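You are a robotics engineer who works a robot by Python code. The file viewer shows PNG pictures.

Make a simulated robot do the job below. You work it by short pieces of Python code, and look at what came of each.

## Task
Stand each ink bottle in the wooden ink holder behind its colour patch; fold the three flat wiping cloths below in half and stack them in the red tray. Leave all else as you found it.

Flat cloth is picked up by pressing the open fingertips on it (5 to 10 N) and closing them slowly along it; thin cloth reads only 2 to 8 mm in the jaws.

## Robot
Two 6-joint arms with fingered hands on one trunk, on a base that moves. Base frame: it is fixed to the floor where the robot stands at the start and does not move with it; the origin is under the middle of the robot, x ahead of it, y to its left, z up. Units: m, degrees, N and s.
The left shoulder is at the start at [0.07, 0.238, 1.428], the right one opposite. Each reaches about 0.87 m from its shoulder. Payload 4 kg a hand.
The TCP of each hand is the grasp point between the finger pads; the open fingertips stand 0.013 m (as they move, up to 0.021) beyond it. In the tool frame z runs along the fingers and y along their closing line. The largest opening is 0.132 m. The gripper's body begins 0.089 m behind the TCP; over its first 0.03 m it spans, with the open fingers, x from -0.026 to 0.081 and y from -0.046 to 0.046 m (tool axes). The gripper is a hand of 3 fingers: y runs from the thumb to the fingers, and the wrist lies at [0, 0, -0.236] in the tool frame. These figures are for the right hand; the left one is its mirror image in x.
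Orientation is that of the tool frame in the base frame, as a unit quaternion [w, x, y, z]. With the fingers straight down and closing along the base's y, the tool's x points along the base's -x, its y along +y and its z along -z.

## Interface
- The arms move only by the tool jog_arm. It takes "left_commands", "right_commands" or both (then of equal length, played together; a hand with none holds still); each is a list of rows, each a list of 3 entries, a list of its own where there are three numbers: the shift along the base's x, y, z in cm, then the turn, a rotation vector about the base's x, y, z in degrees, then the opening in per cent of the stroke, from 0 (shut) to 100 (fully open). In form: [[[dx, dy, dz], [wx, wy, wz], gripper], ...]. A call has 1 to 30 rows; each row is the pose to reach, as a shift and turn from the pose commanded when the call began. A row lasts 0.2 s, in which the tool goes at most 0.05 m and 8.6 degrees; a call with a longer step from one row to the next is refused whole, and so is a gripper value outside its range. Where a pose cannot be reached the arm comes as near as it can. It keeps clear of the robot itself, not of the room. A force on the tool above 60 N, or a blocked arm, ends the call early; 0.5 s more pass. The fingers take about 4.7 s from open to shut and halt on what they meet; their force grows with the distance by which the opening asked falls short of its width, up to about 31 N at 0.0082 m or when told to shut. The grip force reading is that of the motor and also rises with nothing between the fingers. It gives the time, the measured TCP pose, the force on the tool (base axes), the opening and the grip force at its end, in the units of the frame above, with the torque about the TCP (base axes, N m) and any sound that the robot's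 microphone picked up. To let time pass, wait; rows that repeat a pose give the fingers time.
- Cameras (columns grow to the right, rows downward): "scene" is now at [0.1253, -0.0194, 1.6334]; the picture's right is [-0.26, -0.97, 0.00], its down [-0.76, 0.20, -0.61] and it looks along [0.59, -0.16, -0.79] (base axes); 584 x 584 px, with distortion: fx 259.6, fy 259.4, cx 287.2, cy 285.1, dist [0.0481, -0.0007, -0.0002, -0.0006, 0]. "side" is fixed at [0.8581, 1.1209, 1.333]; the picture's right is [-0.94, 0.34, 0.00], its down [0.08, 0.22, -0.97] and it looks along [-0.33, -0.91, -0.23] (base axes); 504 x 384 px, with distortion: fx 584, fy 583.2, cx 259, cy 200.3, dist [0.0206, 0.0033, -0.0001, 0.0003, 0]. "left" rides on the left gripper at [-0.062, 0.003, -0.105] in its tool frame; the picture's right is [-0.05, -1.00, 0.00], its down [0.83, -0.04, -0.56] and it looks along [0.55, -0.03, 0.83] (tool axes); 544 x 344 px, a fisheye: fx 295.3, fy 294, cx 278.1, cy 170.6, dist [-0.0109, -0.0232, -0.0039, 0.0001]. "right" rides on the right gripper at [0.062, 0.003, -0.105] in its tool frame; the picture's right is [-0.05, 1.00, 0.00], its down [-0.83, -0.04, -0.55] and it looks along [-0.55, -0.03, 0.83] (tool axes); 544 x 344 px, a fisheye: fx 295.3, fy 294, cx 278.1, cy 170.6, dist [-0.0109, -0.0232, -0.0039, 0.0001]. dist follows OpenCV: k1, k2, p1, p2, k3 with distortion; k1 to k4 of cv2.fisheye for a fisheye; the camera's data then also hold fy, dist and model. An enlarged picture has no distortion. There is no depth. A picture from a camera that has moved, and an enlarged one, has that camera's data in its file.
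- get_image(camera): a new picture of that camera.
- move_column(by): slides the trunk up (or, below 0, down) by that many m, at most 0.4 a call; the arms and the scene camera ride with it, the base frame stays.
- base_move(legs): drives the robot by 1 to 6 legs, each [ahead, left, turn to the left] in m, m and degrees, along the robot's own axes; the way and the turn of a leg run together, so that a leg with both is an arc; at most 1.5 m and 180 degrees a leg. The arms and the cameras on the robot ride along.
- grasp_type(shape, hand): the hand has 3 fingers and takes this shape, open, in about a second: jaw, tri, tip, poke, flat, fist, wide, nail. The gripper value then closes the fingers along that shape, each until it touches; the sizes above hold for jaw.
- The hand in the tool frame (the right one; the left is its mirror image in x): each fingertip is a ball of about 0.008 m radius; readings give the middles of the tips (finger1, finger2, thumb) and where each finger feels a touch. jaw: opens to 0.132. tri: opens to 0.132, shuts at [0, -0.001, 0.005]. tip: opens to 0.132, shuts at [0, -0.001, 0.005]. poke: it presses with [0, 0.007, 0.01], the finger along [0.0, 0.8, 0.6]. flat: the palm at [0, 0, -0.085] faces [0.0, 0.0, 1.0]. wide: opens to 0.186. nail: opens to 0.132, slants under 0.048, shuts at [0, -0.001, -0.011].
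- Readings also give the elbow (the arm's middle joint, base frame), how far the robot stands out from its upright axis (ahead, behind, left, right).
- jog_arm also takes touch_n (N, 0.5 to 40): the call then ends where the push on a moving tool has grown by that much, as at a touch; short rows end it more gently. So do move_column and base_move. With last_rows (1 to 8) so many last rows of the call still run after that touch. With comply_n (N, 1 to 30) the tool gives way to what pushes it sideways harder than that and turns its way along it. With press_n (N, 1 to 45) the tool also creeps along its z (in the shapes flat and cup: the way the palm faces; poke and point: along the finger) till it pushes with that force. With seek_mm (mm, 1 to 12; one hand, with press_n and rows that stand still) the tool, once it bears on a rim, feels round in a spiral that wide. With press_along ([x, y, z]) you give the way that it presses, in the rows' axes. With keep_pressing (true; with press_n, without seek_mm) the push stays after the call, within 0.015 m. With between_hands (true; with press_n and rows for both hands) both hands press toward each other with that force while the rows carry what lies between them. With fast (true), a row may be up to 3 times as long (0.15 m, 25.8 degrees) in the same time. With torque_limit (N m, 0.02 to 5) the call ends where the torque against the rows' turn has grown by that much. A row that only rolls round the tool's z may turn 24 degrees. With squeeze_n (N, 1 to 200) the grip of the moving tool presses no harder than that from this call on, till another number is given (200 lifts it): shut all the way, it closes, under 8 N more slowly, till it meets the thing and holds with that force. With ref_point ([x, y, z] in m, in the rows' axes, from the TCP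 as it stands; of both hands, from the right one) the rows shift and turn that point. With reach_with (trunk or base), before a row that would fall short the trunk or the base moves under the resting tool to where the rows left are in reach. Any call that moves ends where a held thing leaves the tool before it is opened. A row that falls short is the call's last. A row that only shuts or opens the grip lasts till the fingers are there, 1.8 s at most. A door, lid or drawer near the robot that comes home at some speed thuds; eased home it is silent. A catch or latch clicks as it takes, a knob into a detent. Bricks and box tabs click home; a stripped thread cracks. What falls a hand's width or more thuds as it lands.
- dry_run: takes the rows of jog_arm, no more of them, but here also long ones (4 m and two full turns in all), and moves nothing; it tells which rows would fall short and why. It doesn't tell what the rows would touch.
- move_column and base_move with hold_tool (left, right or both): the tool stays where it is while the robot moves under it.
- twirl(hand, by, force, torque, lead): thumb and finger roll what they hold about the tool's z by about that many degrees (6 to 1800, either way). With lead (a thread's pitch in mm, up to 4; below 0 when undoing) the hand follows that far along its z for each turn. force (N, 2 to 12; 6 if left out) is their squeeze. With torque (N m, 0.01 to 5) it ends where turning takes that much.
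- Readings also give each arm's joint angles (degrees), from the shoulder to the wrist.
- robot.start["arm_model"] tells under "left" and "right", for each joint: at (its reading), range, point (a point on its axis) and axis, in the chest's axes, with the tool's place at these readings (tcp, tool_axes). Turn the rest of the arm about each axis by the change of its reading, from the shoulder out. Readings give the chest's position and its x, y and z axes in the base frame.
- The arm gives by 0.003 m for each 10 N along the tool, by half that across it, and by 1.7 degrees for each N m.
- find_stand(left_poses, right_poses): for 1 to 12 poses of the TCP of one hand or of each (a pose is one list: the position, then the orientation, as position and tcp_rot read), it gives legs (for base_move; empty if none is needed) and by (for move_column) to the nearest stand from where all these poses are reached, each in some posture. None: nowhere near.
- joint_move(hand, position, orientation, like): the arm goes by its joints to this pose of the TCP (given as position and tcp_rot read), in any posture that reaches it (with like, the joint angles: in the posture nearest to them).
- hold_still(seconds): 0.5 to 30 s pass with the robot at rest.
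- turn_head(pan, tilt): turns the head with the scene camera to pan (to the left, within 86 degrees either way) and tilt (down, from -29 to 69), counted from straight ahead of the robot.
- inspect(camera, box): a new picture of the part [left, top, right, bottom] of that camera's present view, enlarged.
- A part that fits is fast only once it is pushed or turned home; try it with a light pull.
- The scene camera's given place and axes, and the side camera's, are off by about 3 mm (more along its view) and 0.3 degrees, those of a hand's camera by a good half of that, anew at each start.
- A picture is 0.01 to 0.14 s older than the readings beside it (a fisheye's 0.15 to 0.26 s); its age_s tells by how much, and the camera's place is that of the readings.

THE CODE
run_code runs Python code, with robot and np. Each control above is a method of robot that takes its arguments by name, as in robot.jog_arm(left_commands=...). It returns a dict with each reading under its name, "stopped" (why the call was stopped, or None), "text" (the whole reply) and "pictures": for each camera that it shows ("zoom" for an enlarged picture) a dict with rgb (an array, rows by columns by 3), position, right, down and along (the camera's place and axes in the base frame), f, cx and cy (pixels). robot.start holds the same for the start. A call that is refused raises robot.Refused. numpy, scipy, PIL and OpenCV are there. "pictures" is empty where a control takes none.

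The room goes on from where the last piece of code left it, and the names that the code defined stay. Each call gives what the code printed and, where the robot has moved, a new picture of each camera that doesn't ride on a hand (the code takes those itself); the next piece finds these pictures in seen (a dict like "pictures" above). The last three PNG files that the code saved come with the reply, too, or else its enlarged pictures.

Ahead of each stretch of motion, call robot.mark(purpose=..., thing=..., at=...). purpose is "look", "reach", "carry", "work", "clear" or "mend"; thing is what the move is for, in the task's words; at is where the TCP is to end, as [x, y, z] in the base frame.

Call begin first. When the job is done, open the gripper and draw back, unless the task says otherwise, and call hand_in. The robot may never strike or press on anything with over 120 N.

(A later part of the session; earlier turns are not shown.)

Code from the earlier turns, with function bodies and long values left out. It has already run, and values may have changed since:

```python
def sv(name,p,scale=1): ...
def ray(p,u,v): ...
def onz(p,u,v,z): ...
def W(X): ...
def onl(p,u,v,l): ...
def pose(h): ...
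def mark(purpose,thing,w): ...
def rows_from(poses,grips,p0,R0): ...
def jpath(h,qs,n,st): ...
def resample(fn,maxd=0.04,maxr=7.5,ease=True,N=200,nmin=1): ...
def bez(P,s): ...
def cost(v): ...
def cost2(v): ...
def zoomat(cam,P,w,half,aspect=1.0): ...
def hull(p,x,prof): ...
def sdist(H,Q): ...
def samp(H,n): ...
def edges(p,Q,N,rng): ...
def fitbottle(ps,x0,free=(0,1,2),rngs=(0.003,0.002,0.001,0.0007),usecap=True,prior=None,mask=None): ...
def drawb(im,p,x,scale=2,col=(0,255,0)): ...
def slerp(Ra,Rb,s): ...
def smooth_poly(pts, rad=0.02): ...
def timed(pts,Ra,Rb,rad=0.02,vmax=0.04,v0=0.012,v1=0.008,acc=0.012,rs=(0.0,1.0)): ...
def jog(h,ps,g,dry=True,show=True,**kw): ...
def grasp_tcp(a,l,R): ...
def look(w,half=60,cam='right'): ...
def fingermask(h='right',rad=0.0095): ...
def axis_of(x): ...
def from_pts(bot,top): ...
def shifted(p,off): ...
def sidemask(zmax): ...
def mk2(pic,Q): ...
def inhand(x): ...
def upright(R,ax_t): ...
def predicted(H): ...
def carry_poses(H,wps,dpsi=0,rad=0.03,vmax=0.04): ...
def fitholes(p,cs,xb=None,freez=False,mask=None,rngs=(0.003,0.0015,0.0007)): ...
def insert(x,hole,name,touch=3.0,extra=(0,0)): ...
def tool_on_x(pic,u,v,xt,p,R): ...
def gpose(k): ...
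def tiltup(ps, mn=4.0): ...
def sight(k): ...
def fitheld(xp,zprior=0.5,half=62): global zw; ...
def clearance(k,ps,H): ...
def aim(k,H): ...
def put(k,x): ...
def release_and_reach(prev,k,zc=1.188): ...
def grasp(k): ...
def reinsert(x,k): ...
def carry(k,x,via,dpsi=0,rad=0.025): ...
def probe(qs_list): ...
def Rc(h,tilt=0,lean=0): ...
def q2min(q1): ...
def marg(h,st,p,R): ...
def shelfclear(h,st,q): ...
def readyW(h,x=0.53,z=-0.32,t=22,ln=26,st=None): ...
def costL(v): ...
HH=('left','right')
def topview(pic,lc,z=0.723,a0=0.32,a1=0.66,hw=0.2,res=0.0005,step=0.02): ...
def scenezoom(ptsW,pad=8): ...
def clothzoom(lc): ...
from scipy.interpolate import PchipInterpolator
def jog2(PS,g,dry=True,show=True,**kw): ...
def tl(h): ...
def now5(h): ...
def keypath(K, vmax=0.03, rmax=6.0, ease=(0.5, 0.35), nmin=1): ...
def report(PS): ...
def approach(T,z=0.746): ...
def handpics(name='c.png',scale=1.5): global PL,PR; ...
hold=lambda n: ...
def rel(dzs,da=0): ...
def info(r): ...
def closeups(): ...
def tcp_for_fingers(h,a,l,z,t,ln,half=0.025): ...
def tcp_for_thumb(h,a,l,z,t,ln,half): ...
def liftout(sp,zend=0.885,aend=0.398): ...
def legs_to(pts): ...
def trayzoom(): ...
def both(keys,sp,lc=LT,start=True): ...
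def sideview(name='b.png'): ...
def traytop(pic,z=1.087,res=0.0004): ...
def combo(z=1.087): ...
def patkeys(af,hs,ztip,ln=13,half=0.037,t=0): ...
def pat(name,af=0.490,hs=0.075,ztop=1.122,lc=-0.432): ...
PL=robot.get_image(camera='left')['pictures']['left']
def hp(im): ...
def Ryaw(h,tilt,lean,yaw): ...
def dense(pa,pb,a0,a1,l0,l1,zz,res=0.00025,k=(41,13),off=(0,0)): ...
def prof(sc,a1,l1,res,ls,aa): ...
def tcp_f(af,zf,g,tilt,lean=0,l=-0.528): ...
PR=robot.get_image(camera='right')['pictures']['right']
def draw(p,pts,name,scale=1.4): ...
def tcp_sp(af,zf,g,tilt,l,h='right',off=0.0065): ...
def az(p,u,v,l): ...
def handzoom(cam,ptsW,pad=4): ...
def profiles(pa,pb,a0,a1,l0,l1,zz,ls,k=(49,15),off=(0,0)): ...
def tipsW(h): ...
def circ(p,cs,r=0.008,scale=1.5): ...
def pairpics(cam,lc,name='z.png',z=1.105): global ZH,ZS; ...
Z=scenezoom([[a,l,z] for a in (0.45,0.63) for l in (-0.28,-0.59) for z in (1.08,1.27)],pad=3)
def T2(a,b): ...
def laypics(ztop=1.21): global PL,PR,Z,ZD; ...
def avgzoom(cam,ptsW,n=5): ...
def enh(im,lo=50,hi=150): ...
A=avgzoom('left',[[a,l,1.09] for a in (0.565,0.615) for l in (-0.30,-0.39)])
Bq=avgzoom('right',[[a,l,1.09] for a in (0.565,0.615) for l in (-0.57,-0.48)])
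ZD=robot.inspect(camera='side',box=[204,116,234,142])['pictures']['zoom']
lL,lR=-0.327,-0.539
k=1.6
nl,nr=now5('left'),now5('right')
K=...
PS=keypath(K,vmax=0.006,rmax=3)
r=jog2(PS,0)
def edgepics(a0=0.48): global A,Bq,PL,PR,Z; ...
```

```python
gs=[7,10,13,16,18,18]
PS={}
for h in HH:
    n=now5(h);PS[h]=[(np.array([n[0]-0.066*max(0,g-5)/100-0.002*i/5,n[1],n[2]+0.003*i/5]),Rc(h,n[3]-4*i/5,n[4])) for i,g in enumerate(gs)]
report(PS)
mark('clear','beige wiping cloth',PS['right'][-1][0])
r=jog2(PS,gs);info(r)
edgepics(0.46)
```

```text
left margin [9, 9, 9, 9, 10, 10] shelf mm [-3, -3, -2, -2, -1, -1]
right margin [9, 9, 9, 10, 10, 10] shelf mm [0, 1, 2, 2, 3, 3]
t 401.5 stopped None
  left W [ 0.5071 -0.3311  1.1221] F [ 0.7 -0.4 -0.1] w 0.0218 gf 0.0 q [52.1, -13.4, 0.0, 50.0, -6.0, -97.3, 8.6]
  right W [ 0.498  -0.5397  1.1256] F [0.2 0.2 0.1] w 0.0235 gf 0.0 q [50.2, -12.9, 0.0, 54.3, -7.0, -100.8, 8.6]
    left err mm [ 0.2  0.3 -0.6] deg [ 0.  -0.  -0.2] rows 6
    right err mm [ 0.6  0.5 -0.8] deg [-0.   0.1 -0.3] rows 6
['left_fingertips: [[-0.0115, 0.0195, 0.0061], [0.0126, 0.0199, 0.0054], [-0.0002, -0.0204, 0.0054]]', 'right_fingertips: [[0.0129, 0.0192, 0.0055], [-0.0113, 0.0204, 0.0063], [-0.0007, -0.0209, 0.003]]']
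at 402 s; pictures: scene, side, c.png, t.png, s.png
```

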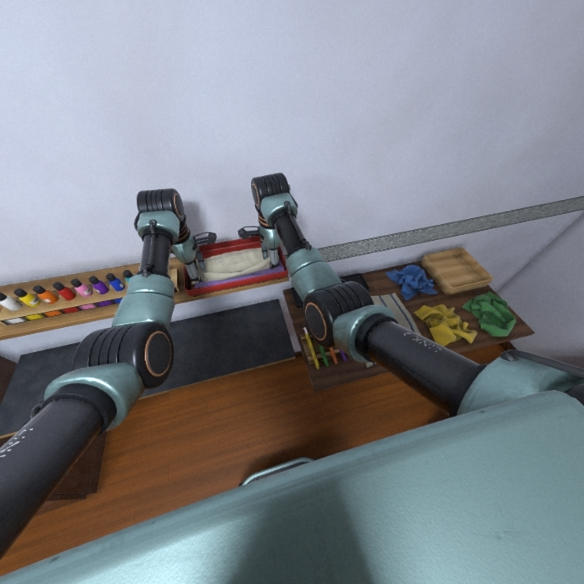

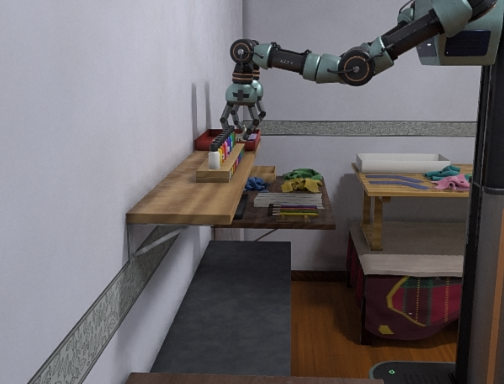

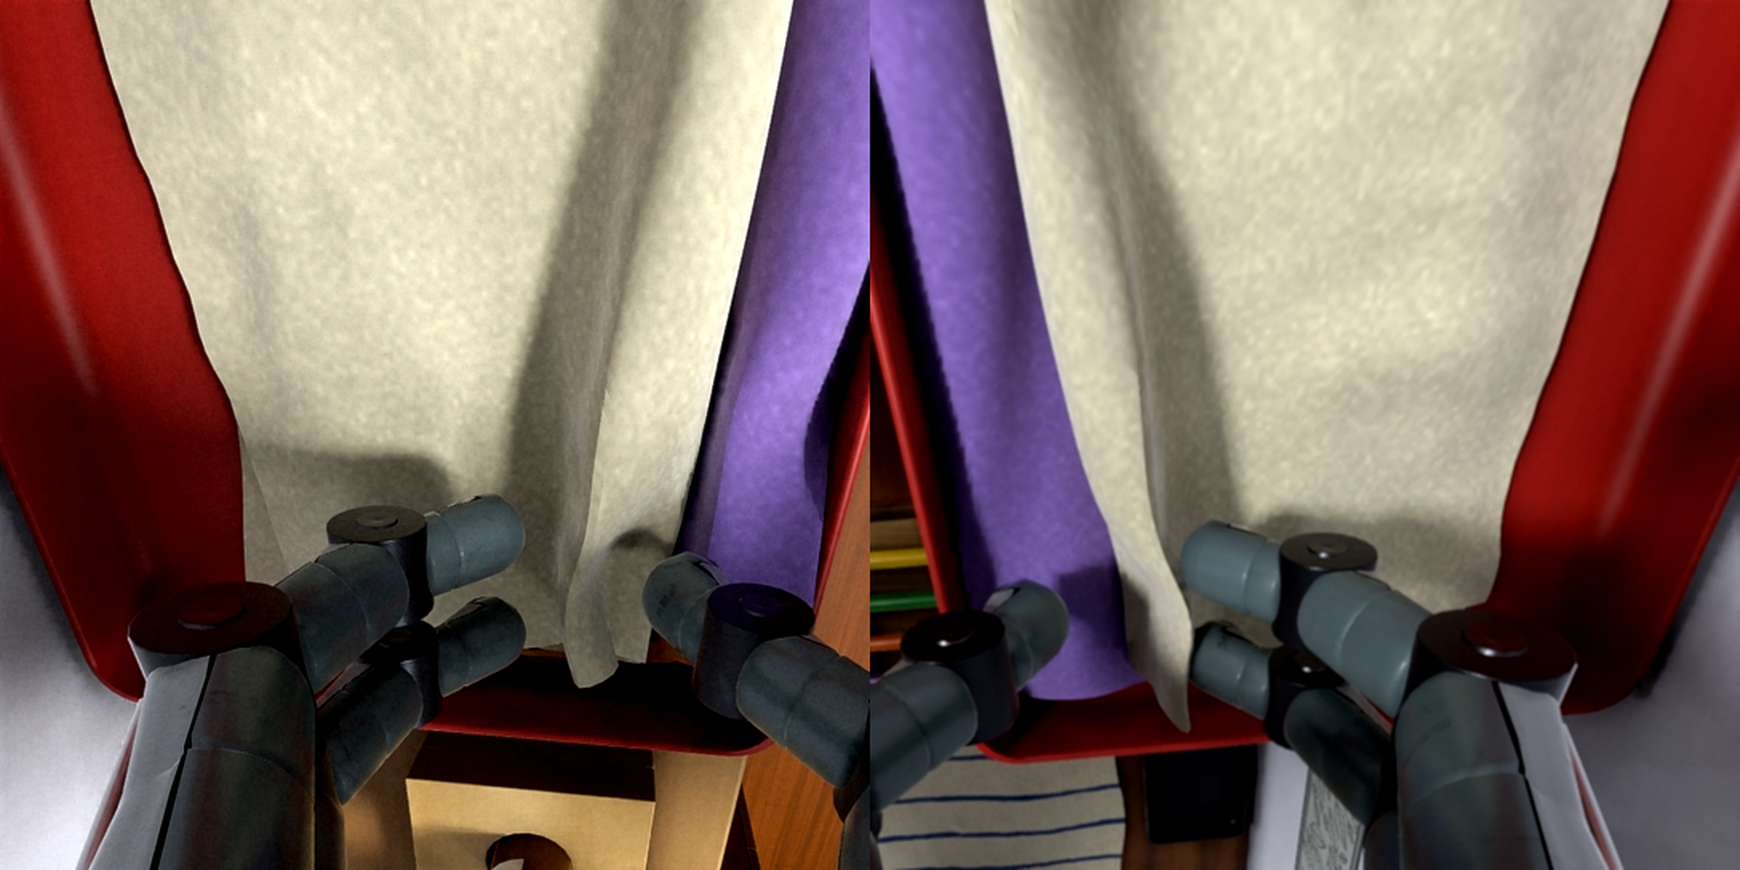

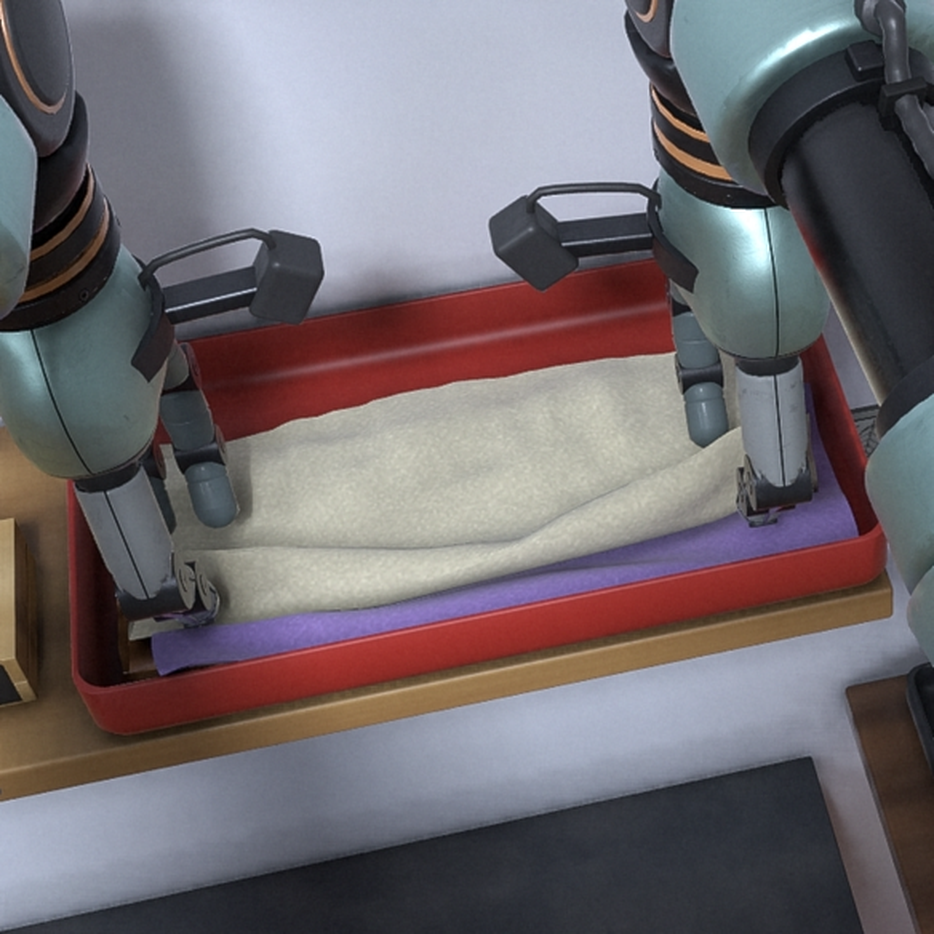

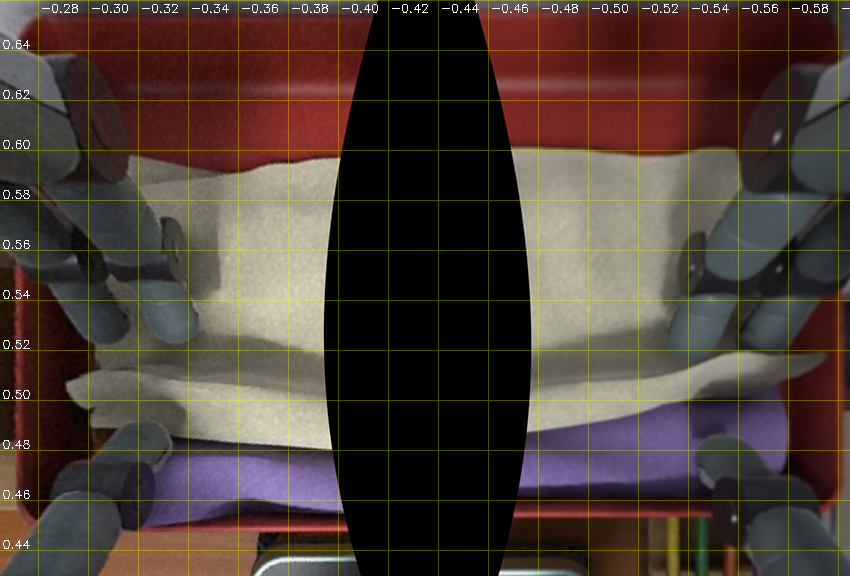

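```python
nl,nr=now5('left'),now5('right')
K={'left':[nl,[0.508,-0.329,1.114,1.5,0.5],[0.508,-0.328,1.1095,0.5,0],[0.508,-0.328,1.1062,0.5,0]],
   'right':[nr,[0.493,-0.543,1.1285,1.5,1],[0.481,-0.545,1.1285,0.5,0],[0.468,-0.545,1.1280,0,0]]}
PS=keypath(K,vmax=0.004,rmax=3);report(PS)
mark('work','beige wiping cloth',PS['right'][-1][0])
r=jog2(PS,18,touch_n=3);info(r);print(np.round(tipsW('left'),4),np.round(tipsW('right'),4))
edgepics(0.46)
```

```text
left margin [10, 10, 10, 10, 9, 9, 8, 8, 8, 8] shelf mm [-3, -7, -10, -12, -12, -12, -12, -12, -12, -12]
right margin [10, 10, 10, 10, 10, 9, 8, 8, 7, 7] shelf mm [3, 5, 5, 5, 5, 5, 5, 5, 5, 5]
t 404.4 stopped None
  left W [ 0.5078 -0.3275  1.1063] F [ 0.9 -0.7  0.6] w 0.0218 gf 0.0 q [58.3, -13.2, 0.0, 35.8, -6.8, -93.8, 10.7]
  right W [ 0.4677 -0.5457  1.1281] F [0.1 0.1 0.1] w 0.0235 gf 0.0 q [47.0, -14.0, 0.0, 60.4, -10.3, -107.9, 7.3]
    left err mm [-0.2  0.5  0.1] deg [-0.3 -0.2  0.2] rows 10
    right err mm [-0.3 -0.7  0.1] deg [-0.3  0.   0.2] rows 10
['left_fingertips: [[-0.0115, 0.0195, 0.0061], [0.0117, 0.0197, 0.0051], [-0.0002, -0.0204, 0.0054]]', 'right_fingertips: [[0.0129, 0.0192, 0.0055], [-0.0113, 0.0204, 0.0063], [-0.0007, -0.0209, 0.003]]']
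[[ 0.5274 -0.339   1.1005]
 [ 0.5276 -0.3158  1.1014]
 [ 0.4875 -0.3278  1.1006]] [[ 0.4869 -0.5328  1.1225]
 [ 0.4881 -0.557   1.1218]
 [ 0.4468 -0.5465  1.1251]]
at 404 s; pictures: scene, side, c.png, t.png, s.png
```

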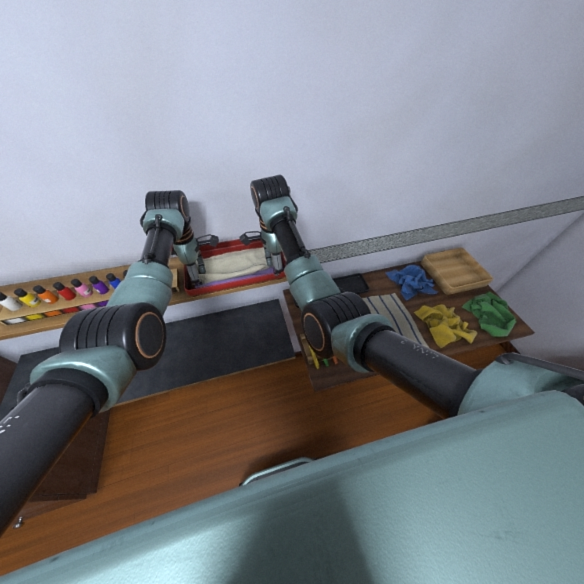

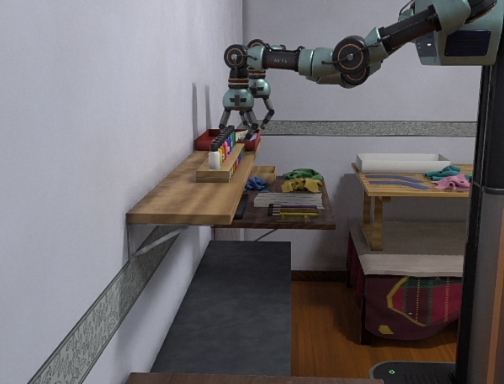

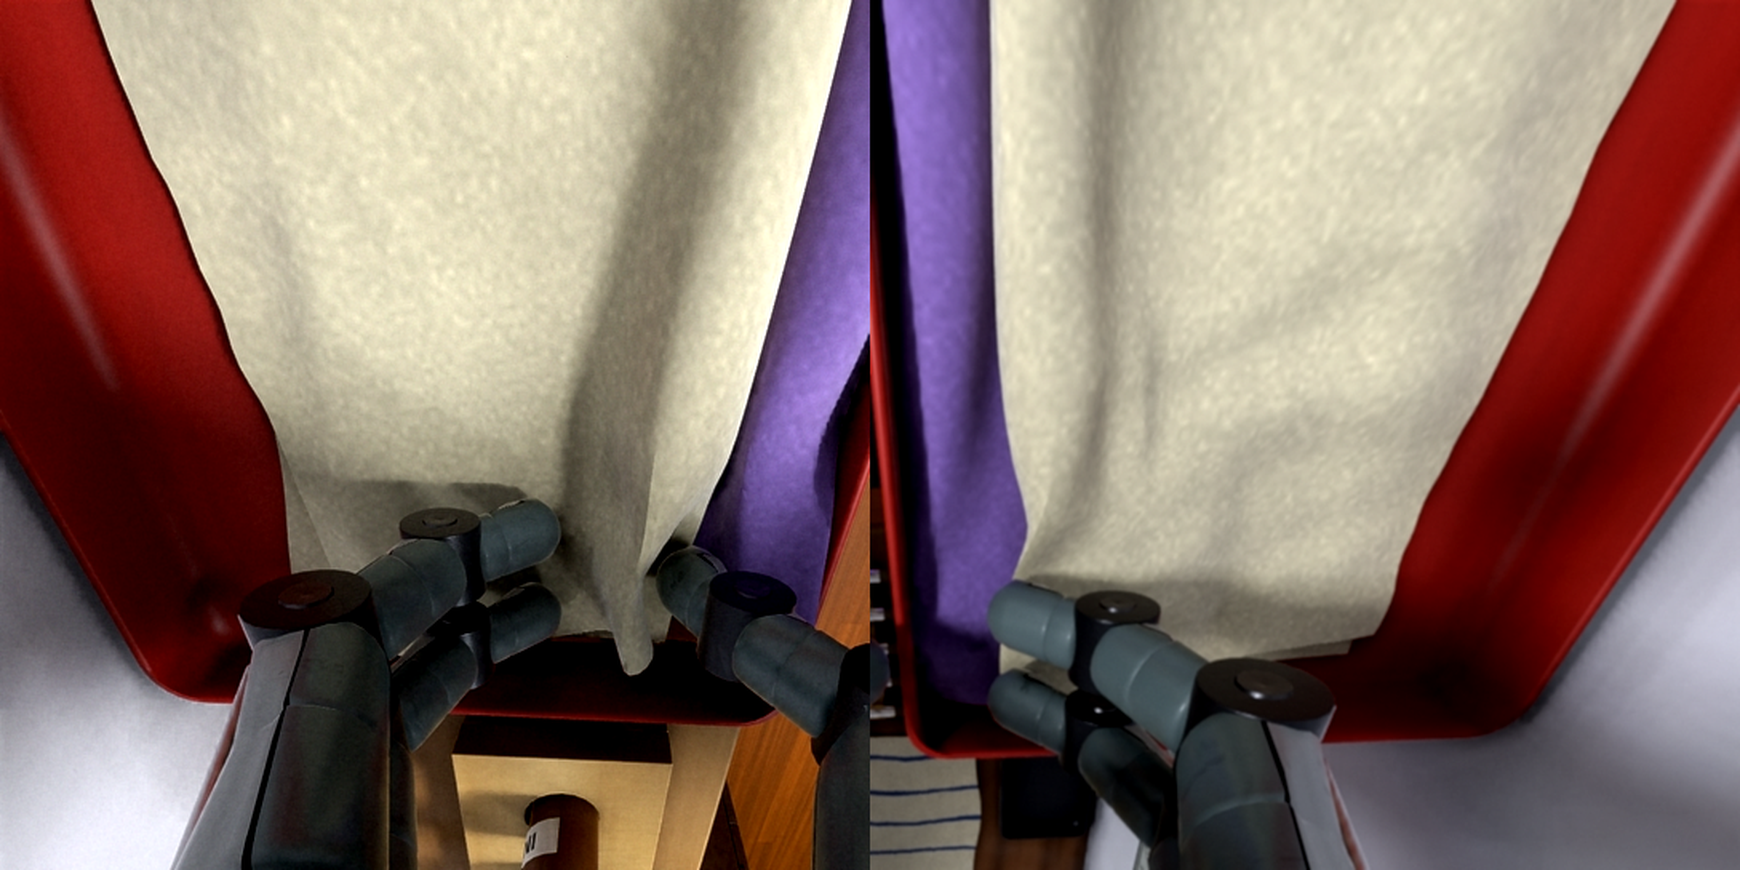

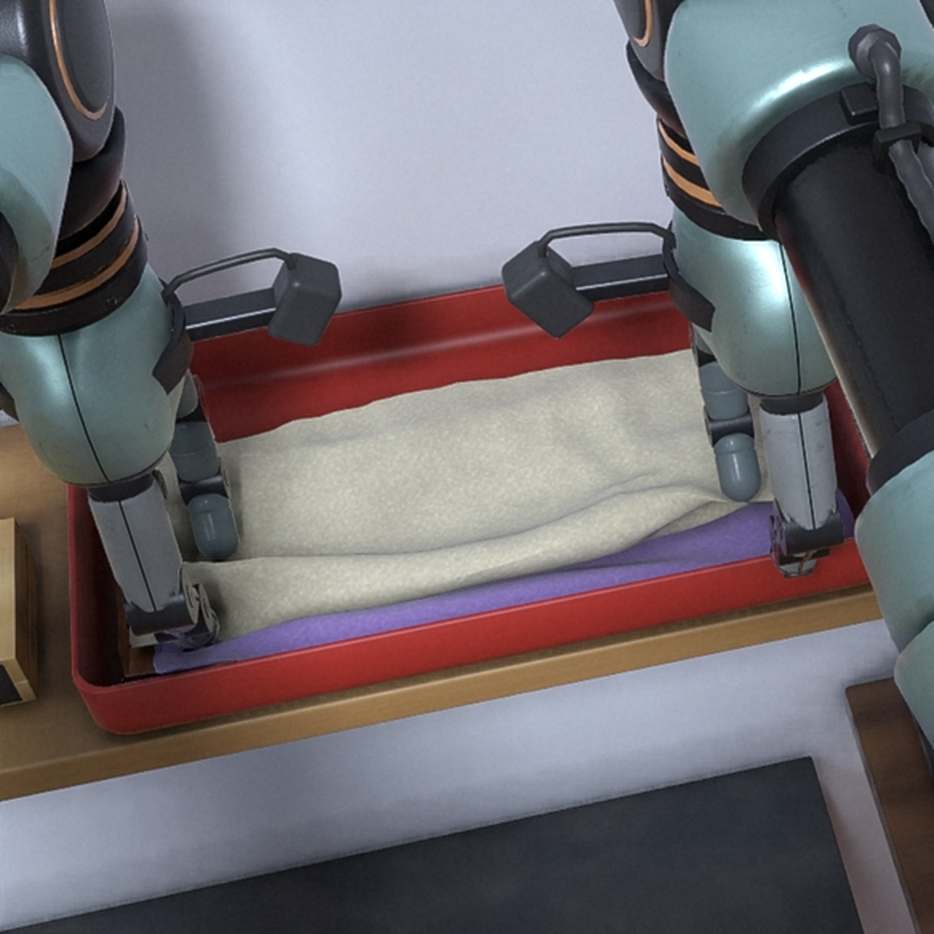

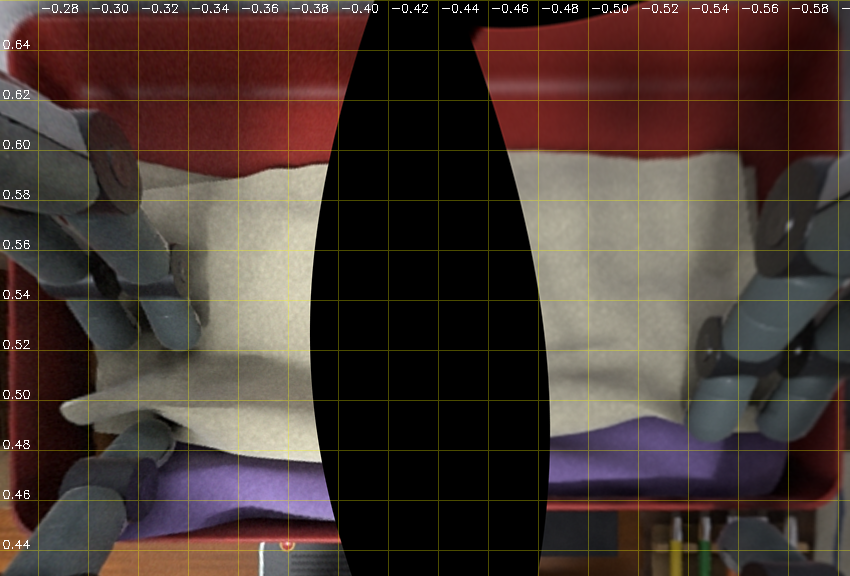

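```python
nl,nr=now5('left'),now5('right')
gl=[18,20.5,23,25.5,28,28]
Ll=[(np.array([nl[0]+0.066*(g-17)/100*(i>0),nl[1],nl[2]-0.0009]),Rc('left',0.7,0)) for i,g in enumerate(gl)]
Rr=keypath({'right':[nr,[0.467,-0.548,1.145,6,7],[0.455,-0.560,1.168,14,17]]},vmax=0.02,rmax=6,nmin=6)['right']
PS={'left':Ll,'right':Rr};report(PS)
mark('work','beige wiping cloth',Ll[-1][0])
r=jog2(PS,{'left':gl,'right':[18,21,24,27,30,32]});info(r);print(np.round(tipsW('left'),4))
edgepics(0.46)
```

```text
left margin [8, 6, 5, 3, 1, 1] shelf mm [-12, -12, -12, -12, -12, -12]
right margin [7, 7, 7, 7, 7, 7] shelf mm [9, 18, 27, 35, 42, 45]
t 406.0 stopped None
  left W [ 0.5149 -0.3279  1.1054] F [ 0.4 -0.9  0.4] w 0.0365 gf 0.2 q [62.1, -13.0, 0.0, 28.4, -6.4, -90.2, 11.4]
  right W [ 0.4538 -0.5605  1.1684] F [ 0.2  0.2 -0.1] w 0.042 gf 0.0 q [34.4, -5.9, 0.0, 88.8, 12.3, -108.0, 6.1]
    left err mm [-0.2 -0.4 -0. ] deg [0.2 0.  0.3] rows 6
    right err mm [-1.2 -0.5  0.4] deg [ 0.2 -0.1  0.2] rows 6
['left_fingertips: [[-0.0118, 0.0259, 0.0061], [0.012, 0.027, 0.0055], [0.0004, -0.0278, 0.0031]]', 'right_fingertips: [[0.0122, 0.0292, 0.0047], [-0.0122, 0.0287, 0.0065], [-0.0003, -0.03, 0.0042]]']
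[[ 0.541  -0.3395  1.0996]
 [ 0.5419 -0.3157  1.1003]
 [ 0.4872 -0.3276  1.102 ]]
at 406 s; pictures: scene, side, c.png, t.png, s.png
```

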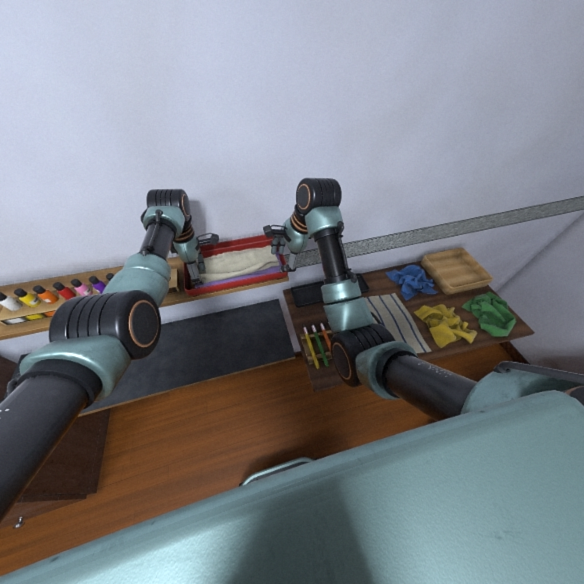

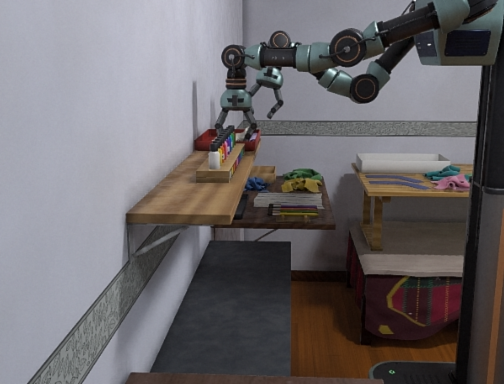

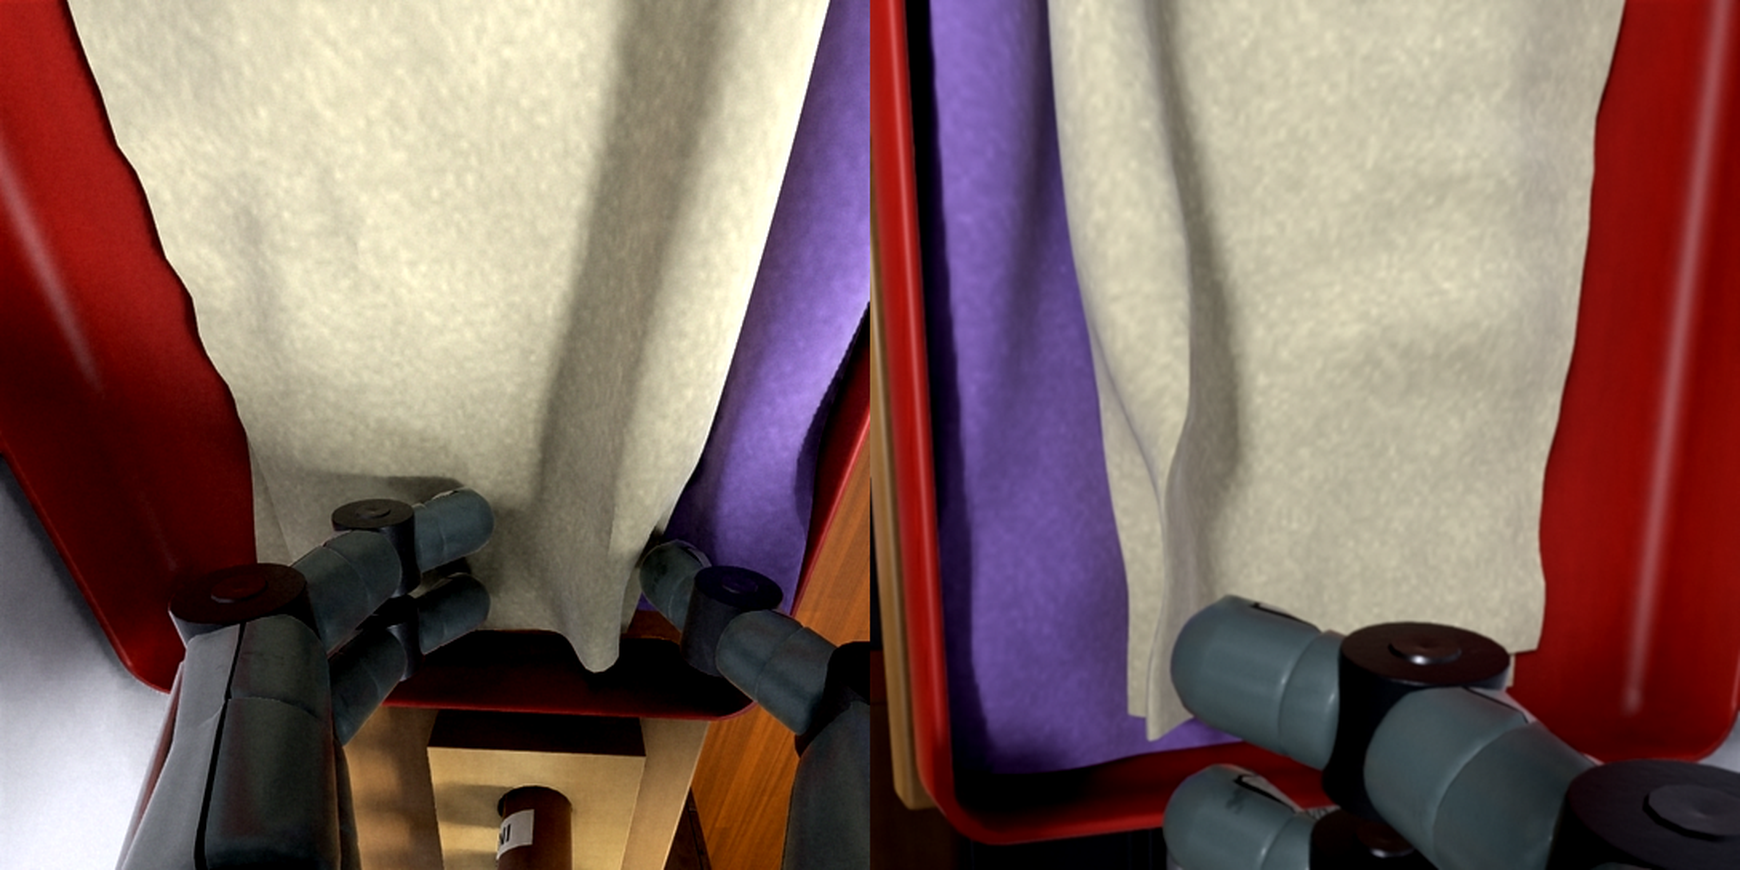

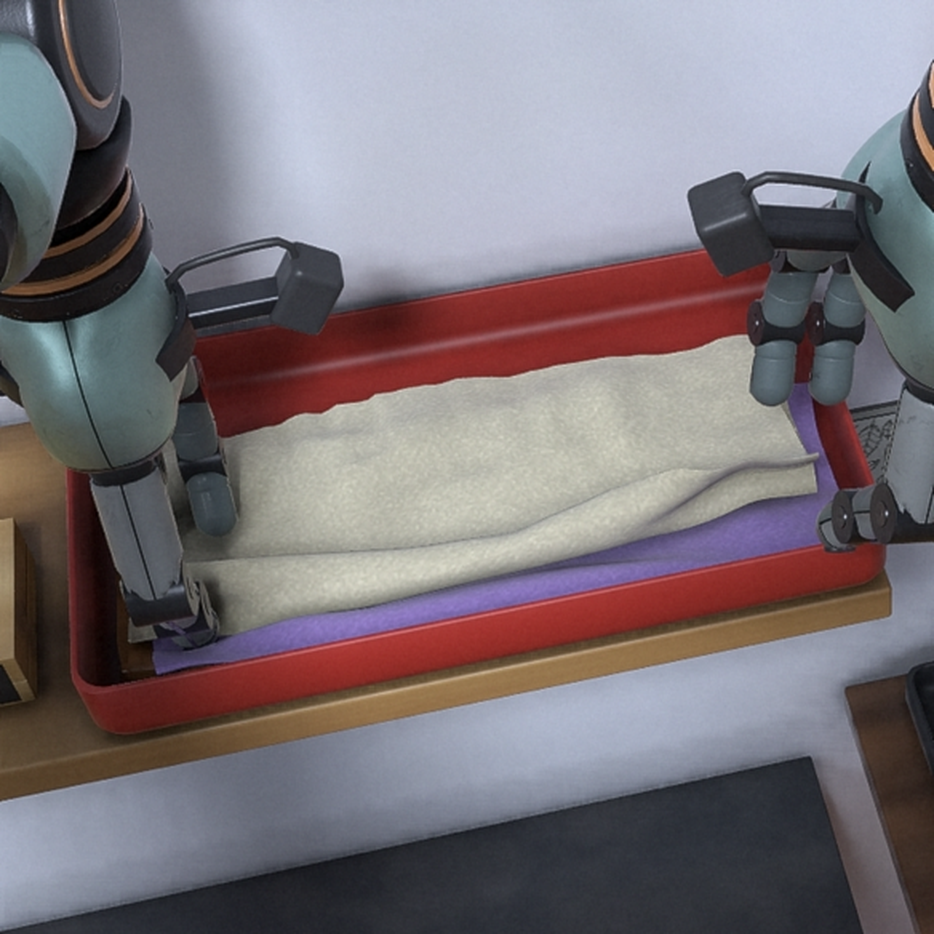

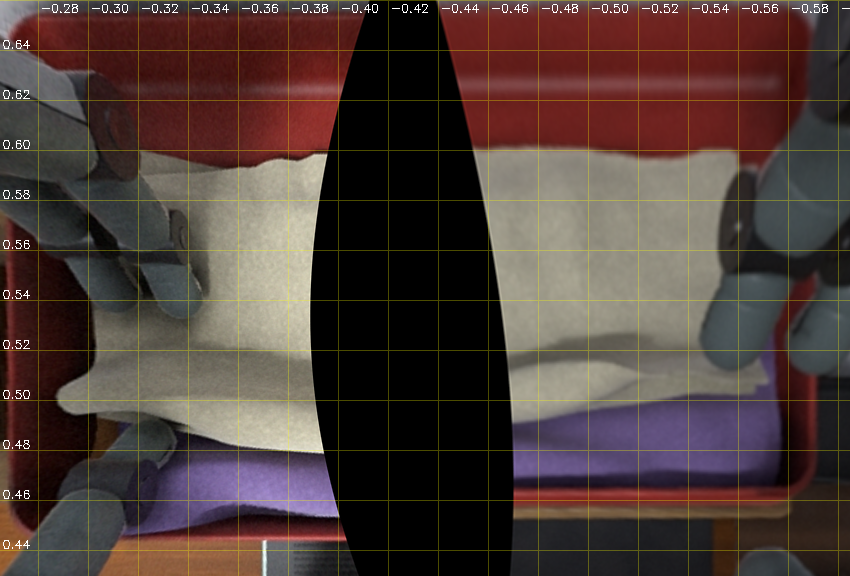

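```python
k=1.6
print('crest R',T2((Z,817/k,455/k-2),(Bq,(1152-870)/k,738/k)),'belly R',T2((Z,815/k,493/k-2),(Bq,(1130-870)/k,714/k)))
Z2=scenezoom([[a,l,z] for a in (0.47,0.54) for l in (-0.47,-0.585) for z in (1.095,1.13)],pad=3)
Z1=scenezoom([[a,l,z] for a in (0.47,0.54) for l in (-0.33,-0.47) for z in (1.095,1.13)],pad=3)
sv('z.png',np.hstack([Z1['rgb'],Z2['rgb']]),1.5)
# ridge height: crest line seen from the head against the same line seen from the hands
for s in [(230,560),(350,553),(480,541),(600,497),(680,469),(760,463)]:
    o,d=ray(Z,s[0]/k,s[1]/k-2);o=W(o);d=W(d);print(s,[(o+d*(a-o[0])/d[0]).round(3).tolist() for a in (0.49,0.497,0.505)])
ZD=robot.inspect(camera='side',box=[215,110,265,152])['pictures']['zoom'];sv('s.png',ZD,1.6)
```

```text
crest R (array([ 0.4953, -0.5652,  1.1196]), [0.0006, 0.0006]) belly R (array([ 0.5025, -0.5657,  1.0903]), [0.0008, 0.0008])
(230, 560) [[0.49, -0.347, 1.129], [0.497, -0.345, 1.121], [0.505, -0.344, 1.112]]
(350, 553) [[0.49, -0.388, 1.12], [0.497, -0.387, 1.113], [0.505, -0.386, 1.104]]
(480, 541) [[0.49, -0.434, 1.113], [0.497, -0.434, 1.106], [0.505, -0.434, 1.097]]
(600, 497) [[0.49, -0.481, 1.125], [0.497, -0.481, 1.117], [0.505, -0.482, 1.109]]
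(680, 469) [[0.49, -0.511, 1.132], [0.497, -0.512, 1.124], [0.505, -0.513, 1.116]]
(760, 463) [[0.49, -0.542, 1.127], [0.497, -0.543, 1.119], [0.505, -0.544, 1.11]]
at 406 s; pictures: z.png, s.png
```

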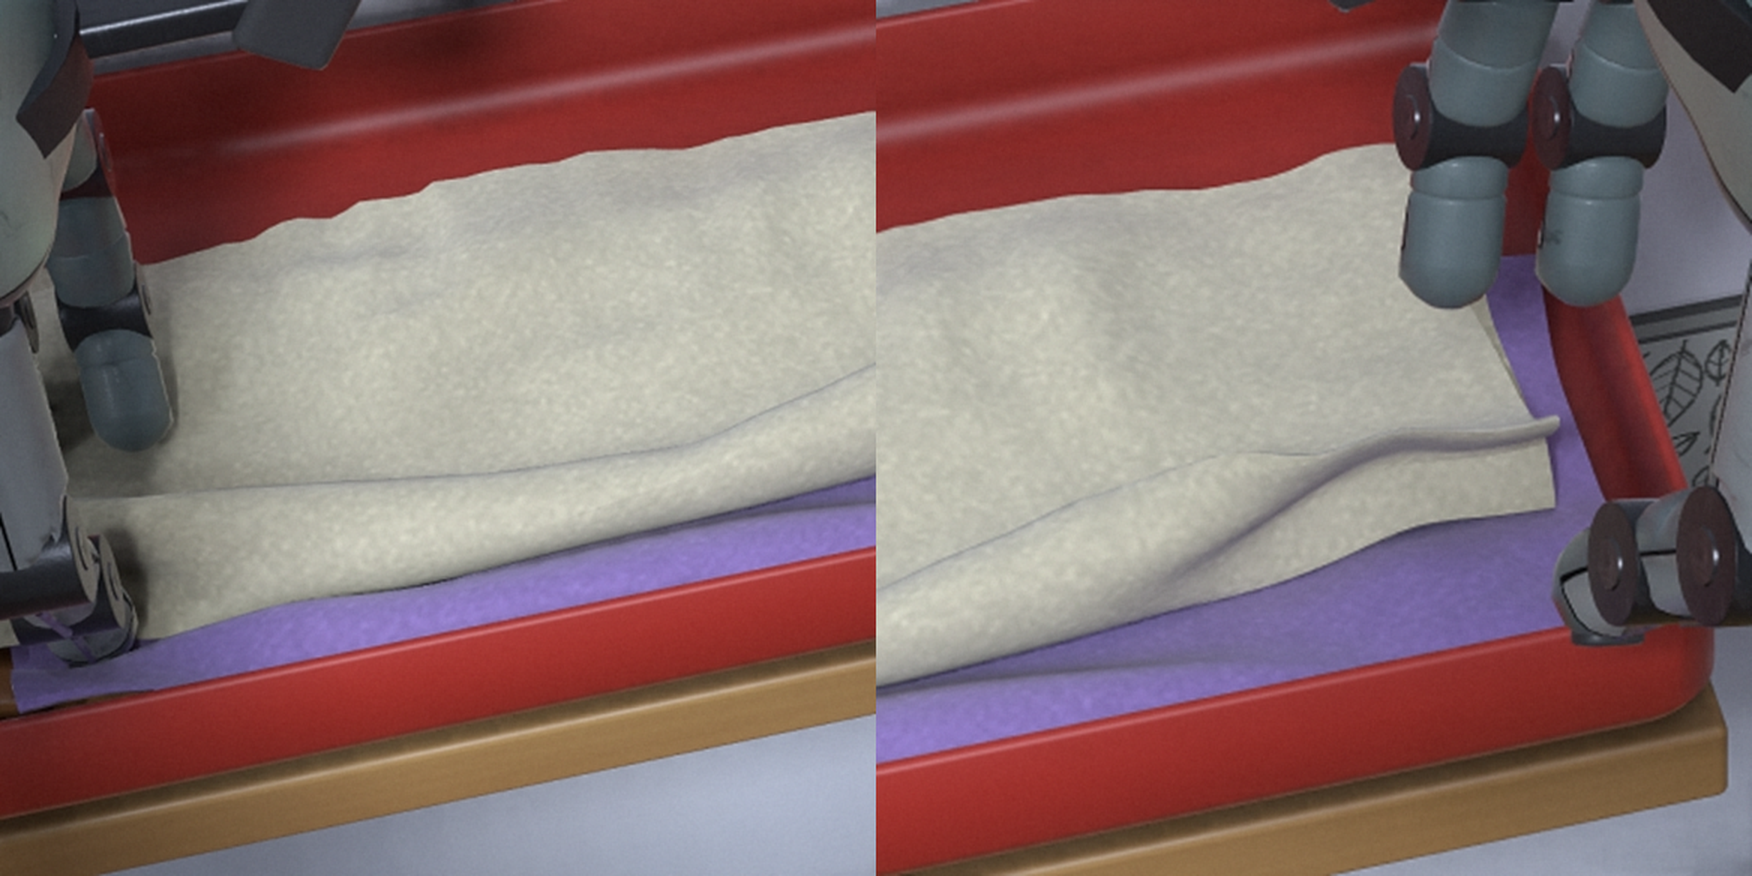

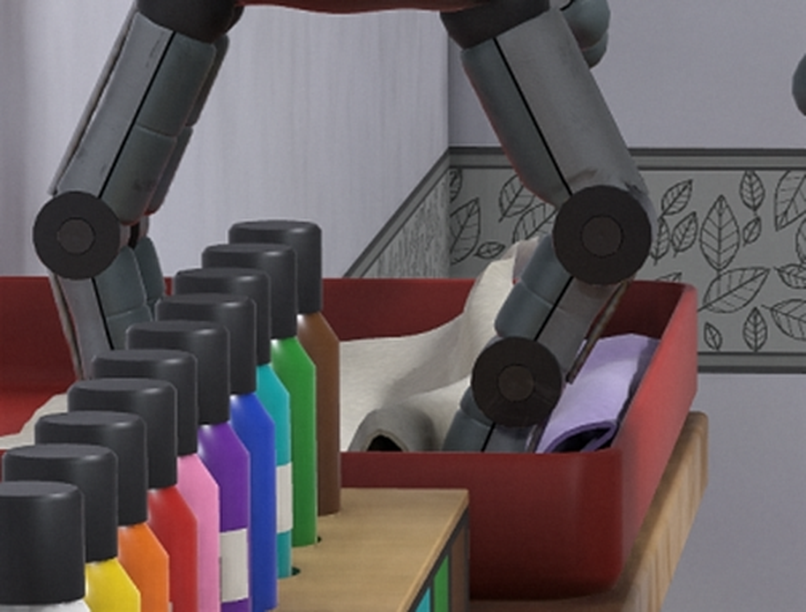

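```python
nl,nr=now5('left'),now5('right')
KF=[(0.518,1.131,45,3,3),(0.513,1.119,43,1,0),(0.505,1.112,38,1,0),(0.497,1.107,32,1,0),(0.490,1.1025,27,1,0)]
keys=[list(tcp_f(a,z,g,t,ln,-0.537))+[t,ln] for a,z,g,t,ln in KF]
R1=keypath({'right':[nr,[0.470,-0.545,1.152,8,9],keys[0]]},vmax=0.012,rmax=4.5,ease=(0.5,0.7))['right']
d=np.r_[0,np.cumsum(np.hypot(np.diff([q[0] for q in KF]),np.diff([q[1] for q in KF])))];t=np.linspace(0,d[-1],10)[1:]
V=PchipInterpolator(d,np.array(KF))(t)
R2_=[(tcp_f(v[0],v[1],v[2],v[3],v[4],-0.537),Rc('right',v[3],v[4])) for v in V]
Rr=R1+R2_;gr=list(np.linspace(32,45,len(R1)+1)[1:])+list(V[:,2])
Ll=keypath({'left':[nl,[0.512,-0.328,1.125,4,2],[0.498,-0.322,1.150,12,12],[0.470,-0.310,1.185,22,24]]},vmax=0.012,rmax=4,nmin=len(Rr))['left']
gl=np.r_[28,28,28,28,28,np.linspace(28,50,len(Ll)-5)]
PS={'left':Ll,'right':Rr};print(len(Ll),len(Rr));report(PS)
for g,(p,R) in zip(gr,Rr): print((p+R@np.array([0,-(0.009+0.066*g/100),0.004])).round(3),end=' ')
```

```text
15 15
left margin [5, 10, 10, 10, 11, 11, 11, 12, 12, 13, 14, 14, 14, 14, 14] shelf mm [-12, -6, 1, 7, 12, 17, 22, 27, 32, 37, 43, 49, 55, 60, 62]
right margin [7, 7, 8, 8, 7, 8, 7, 7, 6, 6, 5, 5, 4, 4, 3] shelf mm [43, 37, 31, 24, 17, 11, 7, 3, 0, -4, -6, -9, -11, -12, -12]
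[ 0.427 -0.556  1.155] [ 0.431 -0.551  1.151] [ 0.435 -0.546  1.145] [ 0.438 -0.542  1.139] [ 0.44  -0.539  1.133] [ 0.442 -0.537  1.128] [ 0.441 -0.537  1.125] [ 0.44  -0.537  1.121] [ 0.439 -0.537  1.118] [ 0.438 -0.537  1.115] [ 0.438 -0.537  1.112] [ 0.438 -0.537  1.11 ] [ 0.438 -0.537  1.107] [ 0.438 -0.537  1.105] [ 0.437 -0.537  1.103]
at 406 s; pictures: none, as the robot has not moved
```

```python
mark('work','beige wiping cloth',Rr[-1][0])
r=jog2(PS,{'left':gl,'right':gr});info(r);print(np.round(tipsW('right'),4))
r=jog2({'right':[pose('right')]*4},{'right':27},dry=False,press_n=6);info(r)
edgepics(0.46)
```

```text
t 410.2 stopped None
  left W [ 0.4697 -0.3097  1.1851] F [ 0.7 -0.8  0.1] w 0.0653 gf 0.1 q [33.1, -3.8, 0.0, 91.0, 20.6, -101.2, 4.2]
  right W [ 0.4653 -0.5357  1.1072] F [0.1 0.1 0.5] w 0.036 gf 0.0 q [44.9, -15.0, 0.0, 59.9, -11.1, -104.4, 8.3]
    left err mm [-0.3  0.3  0.1] deg [ 0.3  0.1 -0.4] rows 15
    right err mm [1.2 1.3 0.2] deg [ 0.   0.  -0.3] rows 15
['left_fingertips: [[-0.012, 0.0413, 0.0053], [0.0121, 0.0402, 0.0046], [0.0006, -0.0419, 0.0043]]', 'right_fingertips: [[0.0125, 0.0266, 0.0051], [-0.0125, 0.0265, 0.005], [0.0003, -0.0268, 0.0042]]']
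[[ 0.492  -0.5233  1.1026]
 [ 0.4918 -0.5483  1.1026]
 [ 0.4386 -0.5353  1.1025]]
t 411.3 stopped None
  right W [ 0.4657 -0.5355  1.1044] F [-0.5  0.6  5.8] w 0.0353 gf 0.0 q [44.8, -15.0, 0.0, 59.5, -11.2, -103.6, 8.3]
    right err mm [ 0.4  0.2 -2.8] deg [-0.  -0.3 -0. ] rows 4
['left_mean force: [0.27, -0.88, -0.15]', 'left_fingertips: [[-0.012, 0.0413, 0.0053], [0.0121, 0.0402, 0.0046], [0.0006, -0.0419, 0.0043]]', 'right_mean force: [-0.07, 0.55, 3.12]', 'right_fingertips: [[0.0125, 0.0266, 0.0051], [-0.0118, 0.025, 0.0049], [0.0003, -0.0268, 0.0042]]']
at 411 s; pictures: scene, side, c.png, t.png, s.png
```

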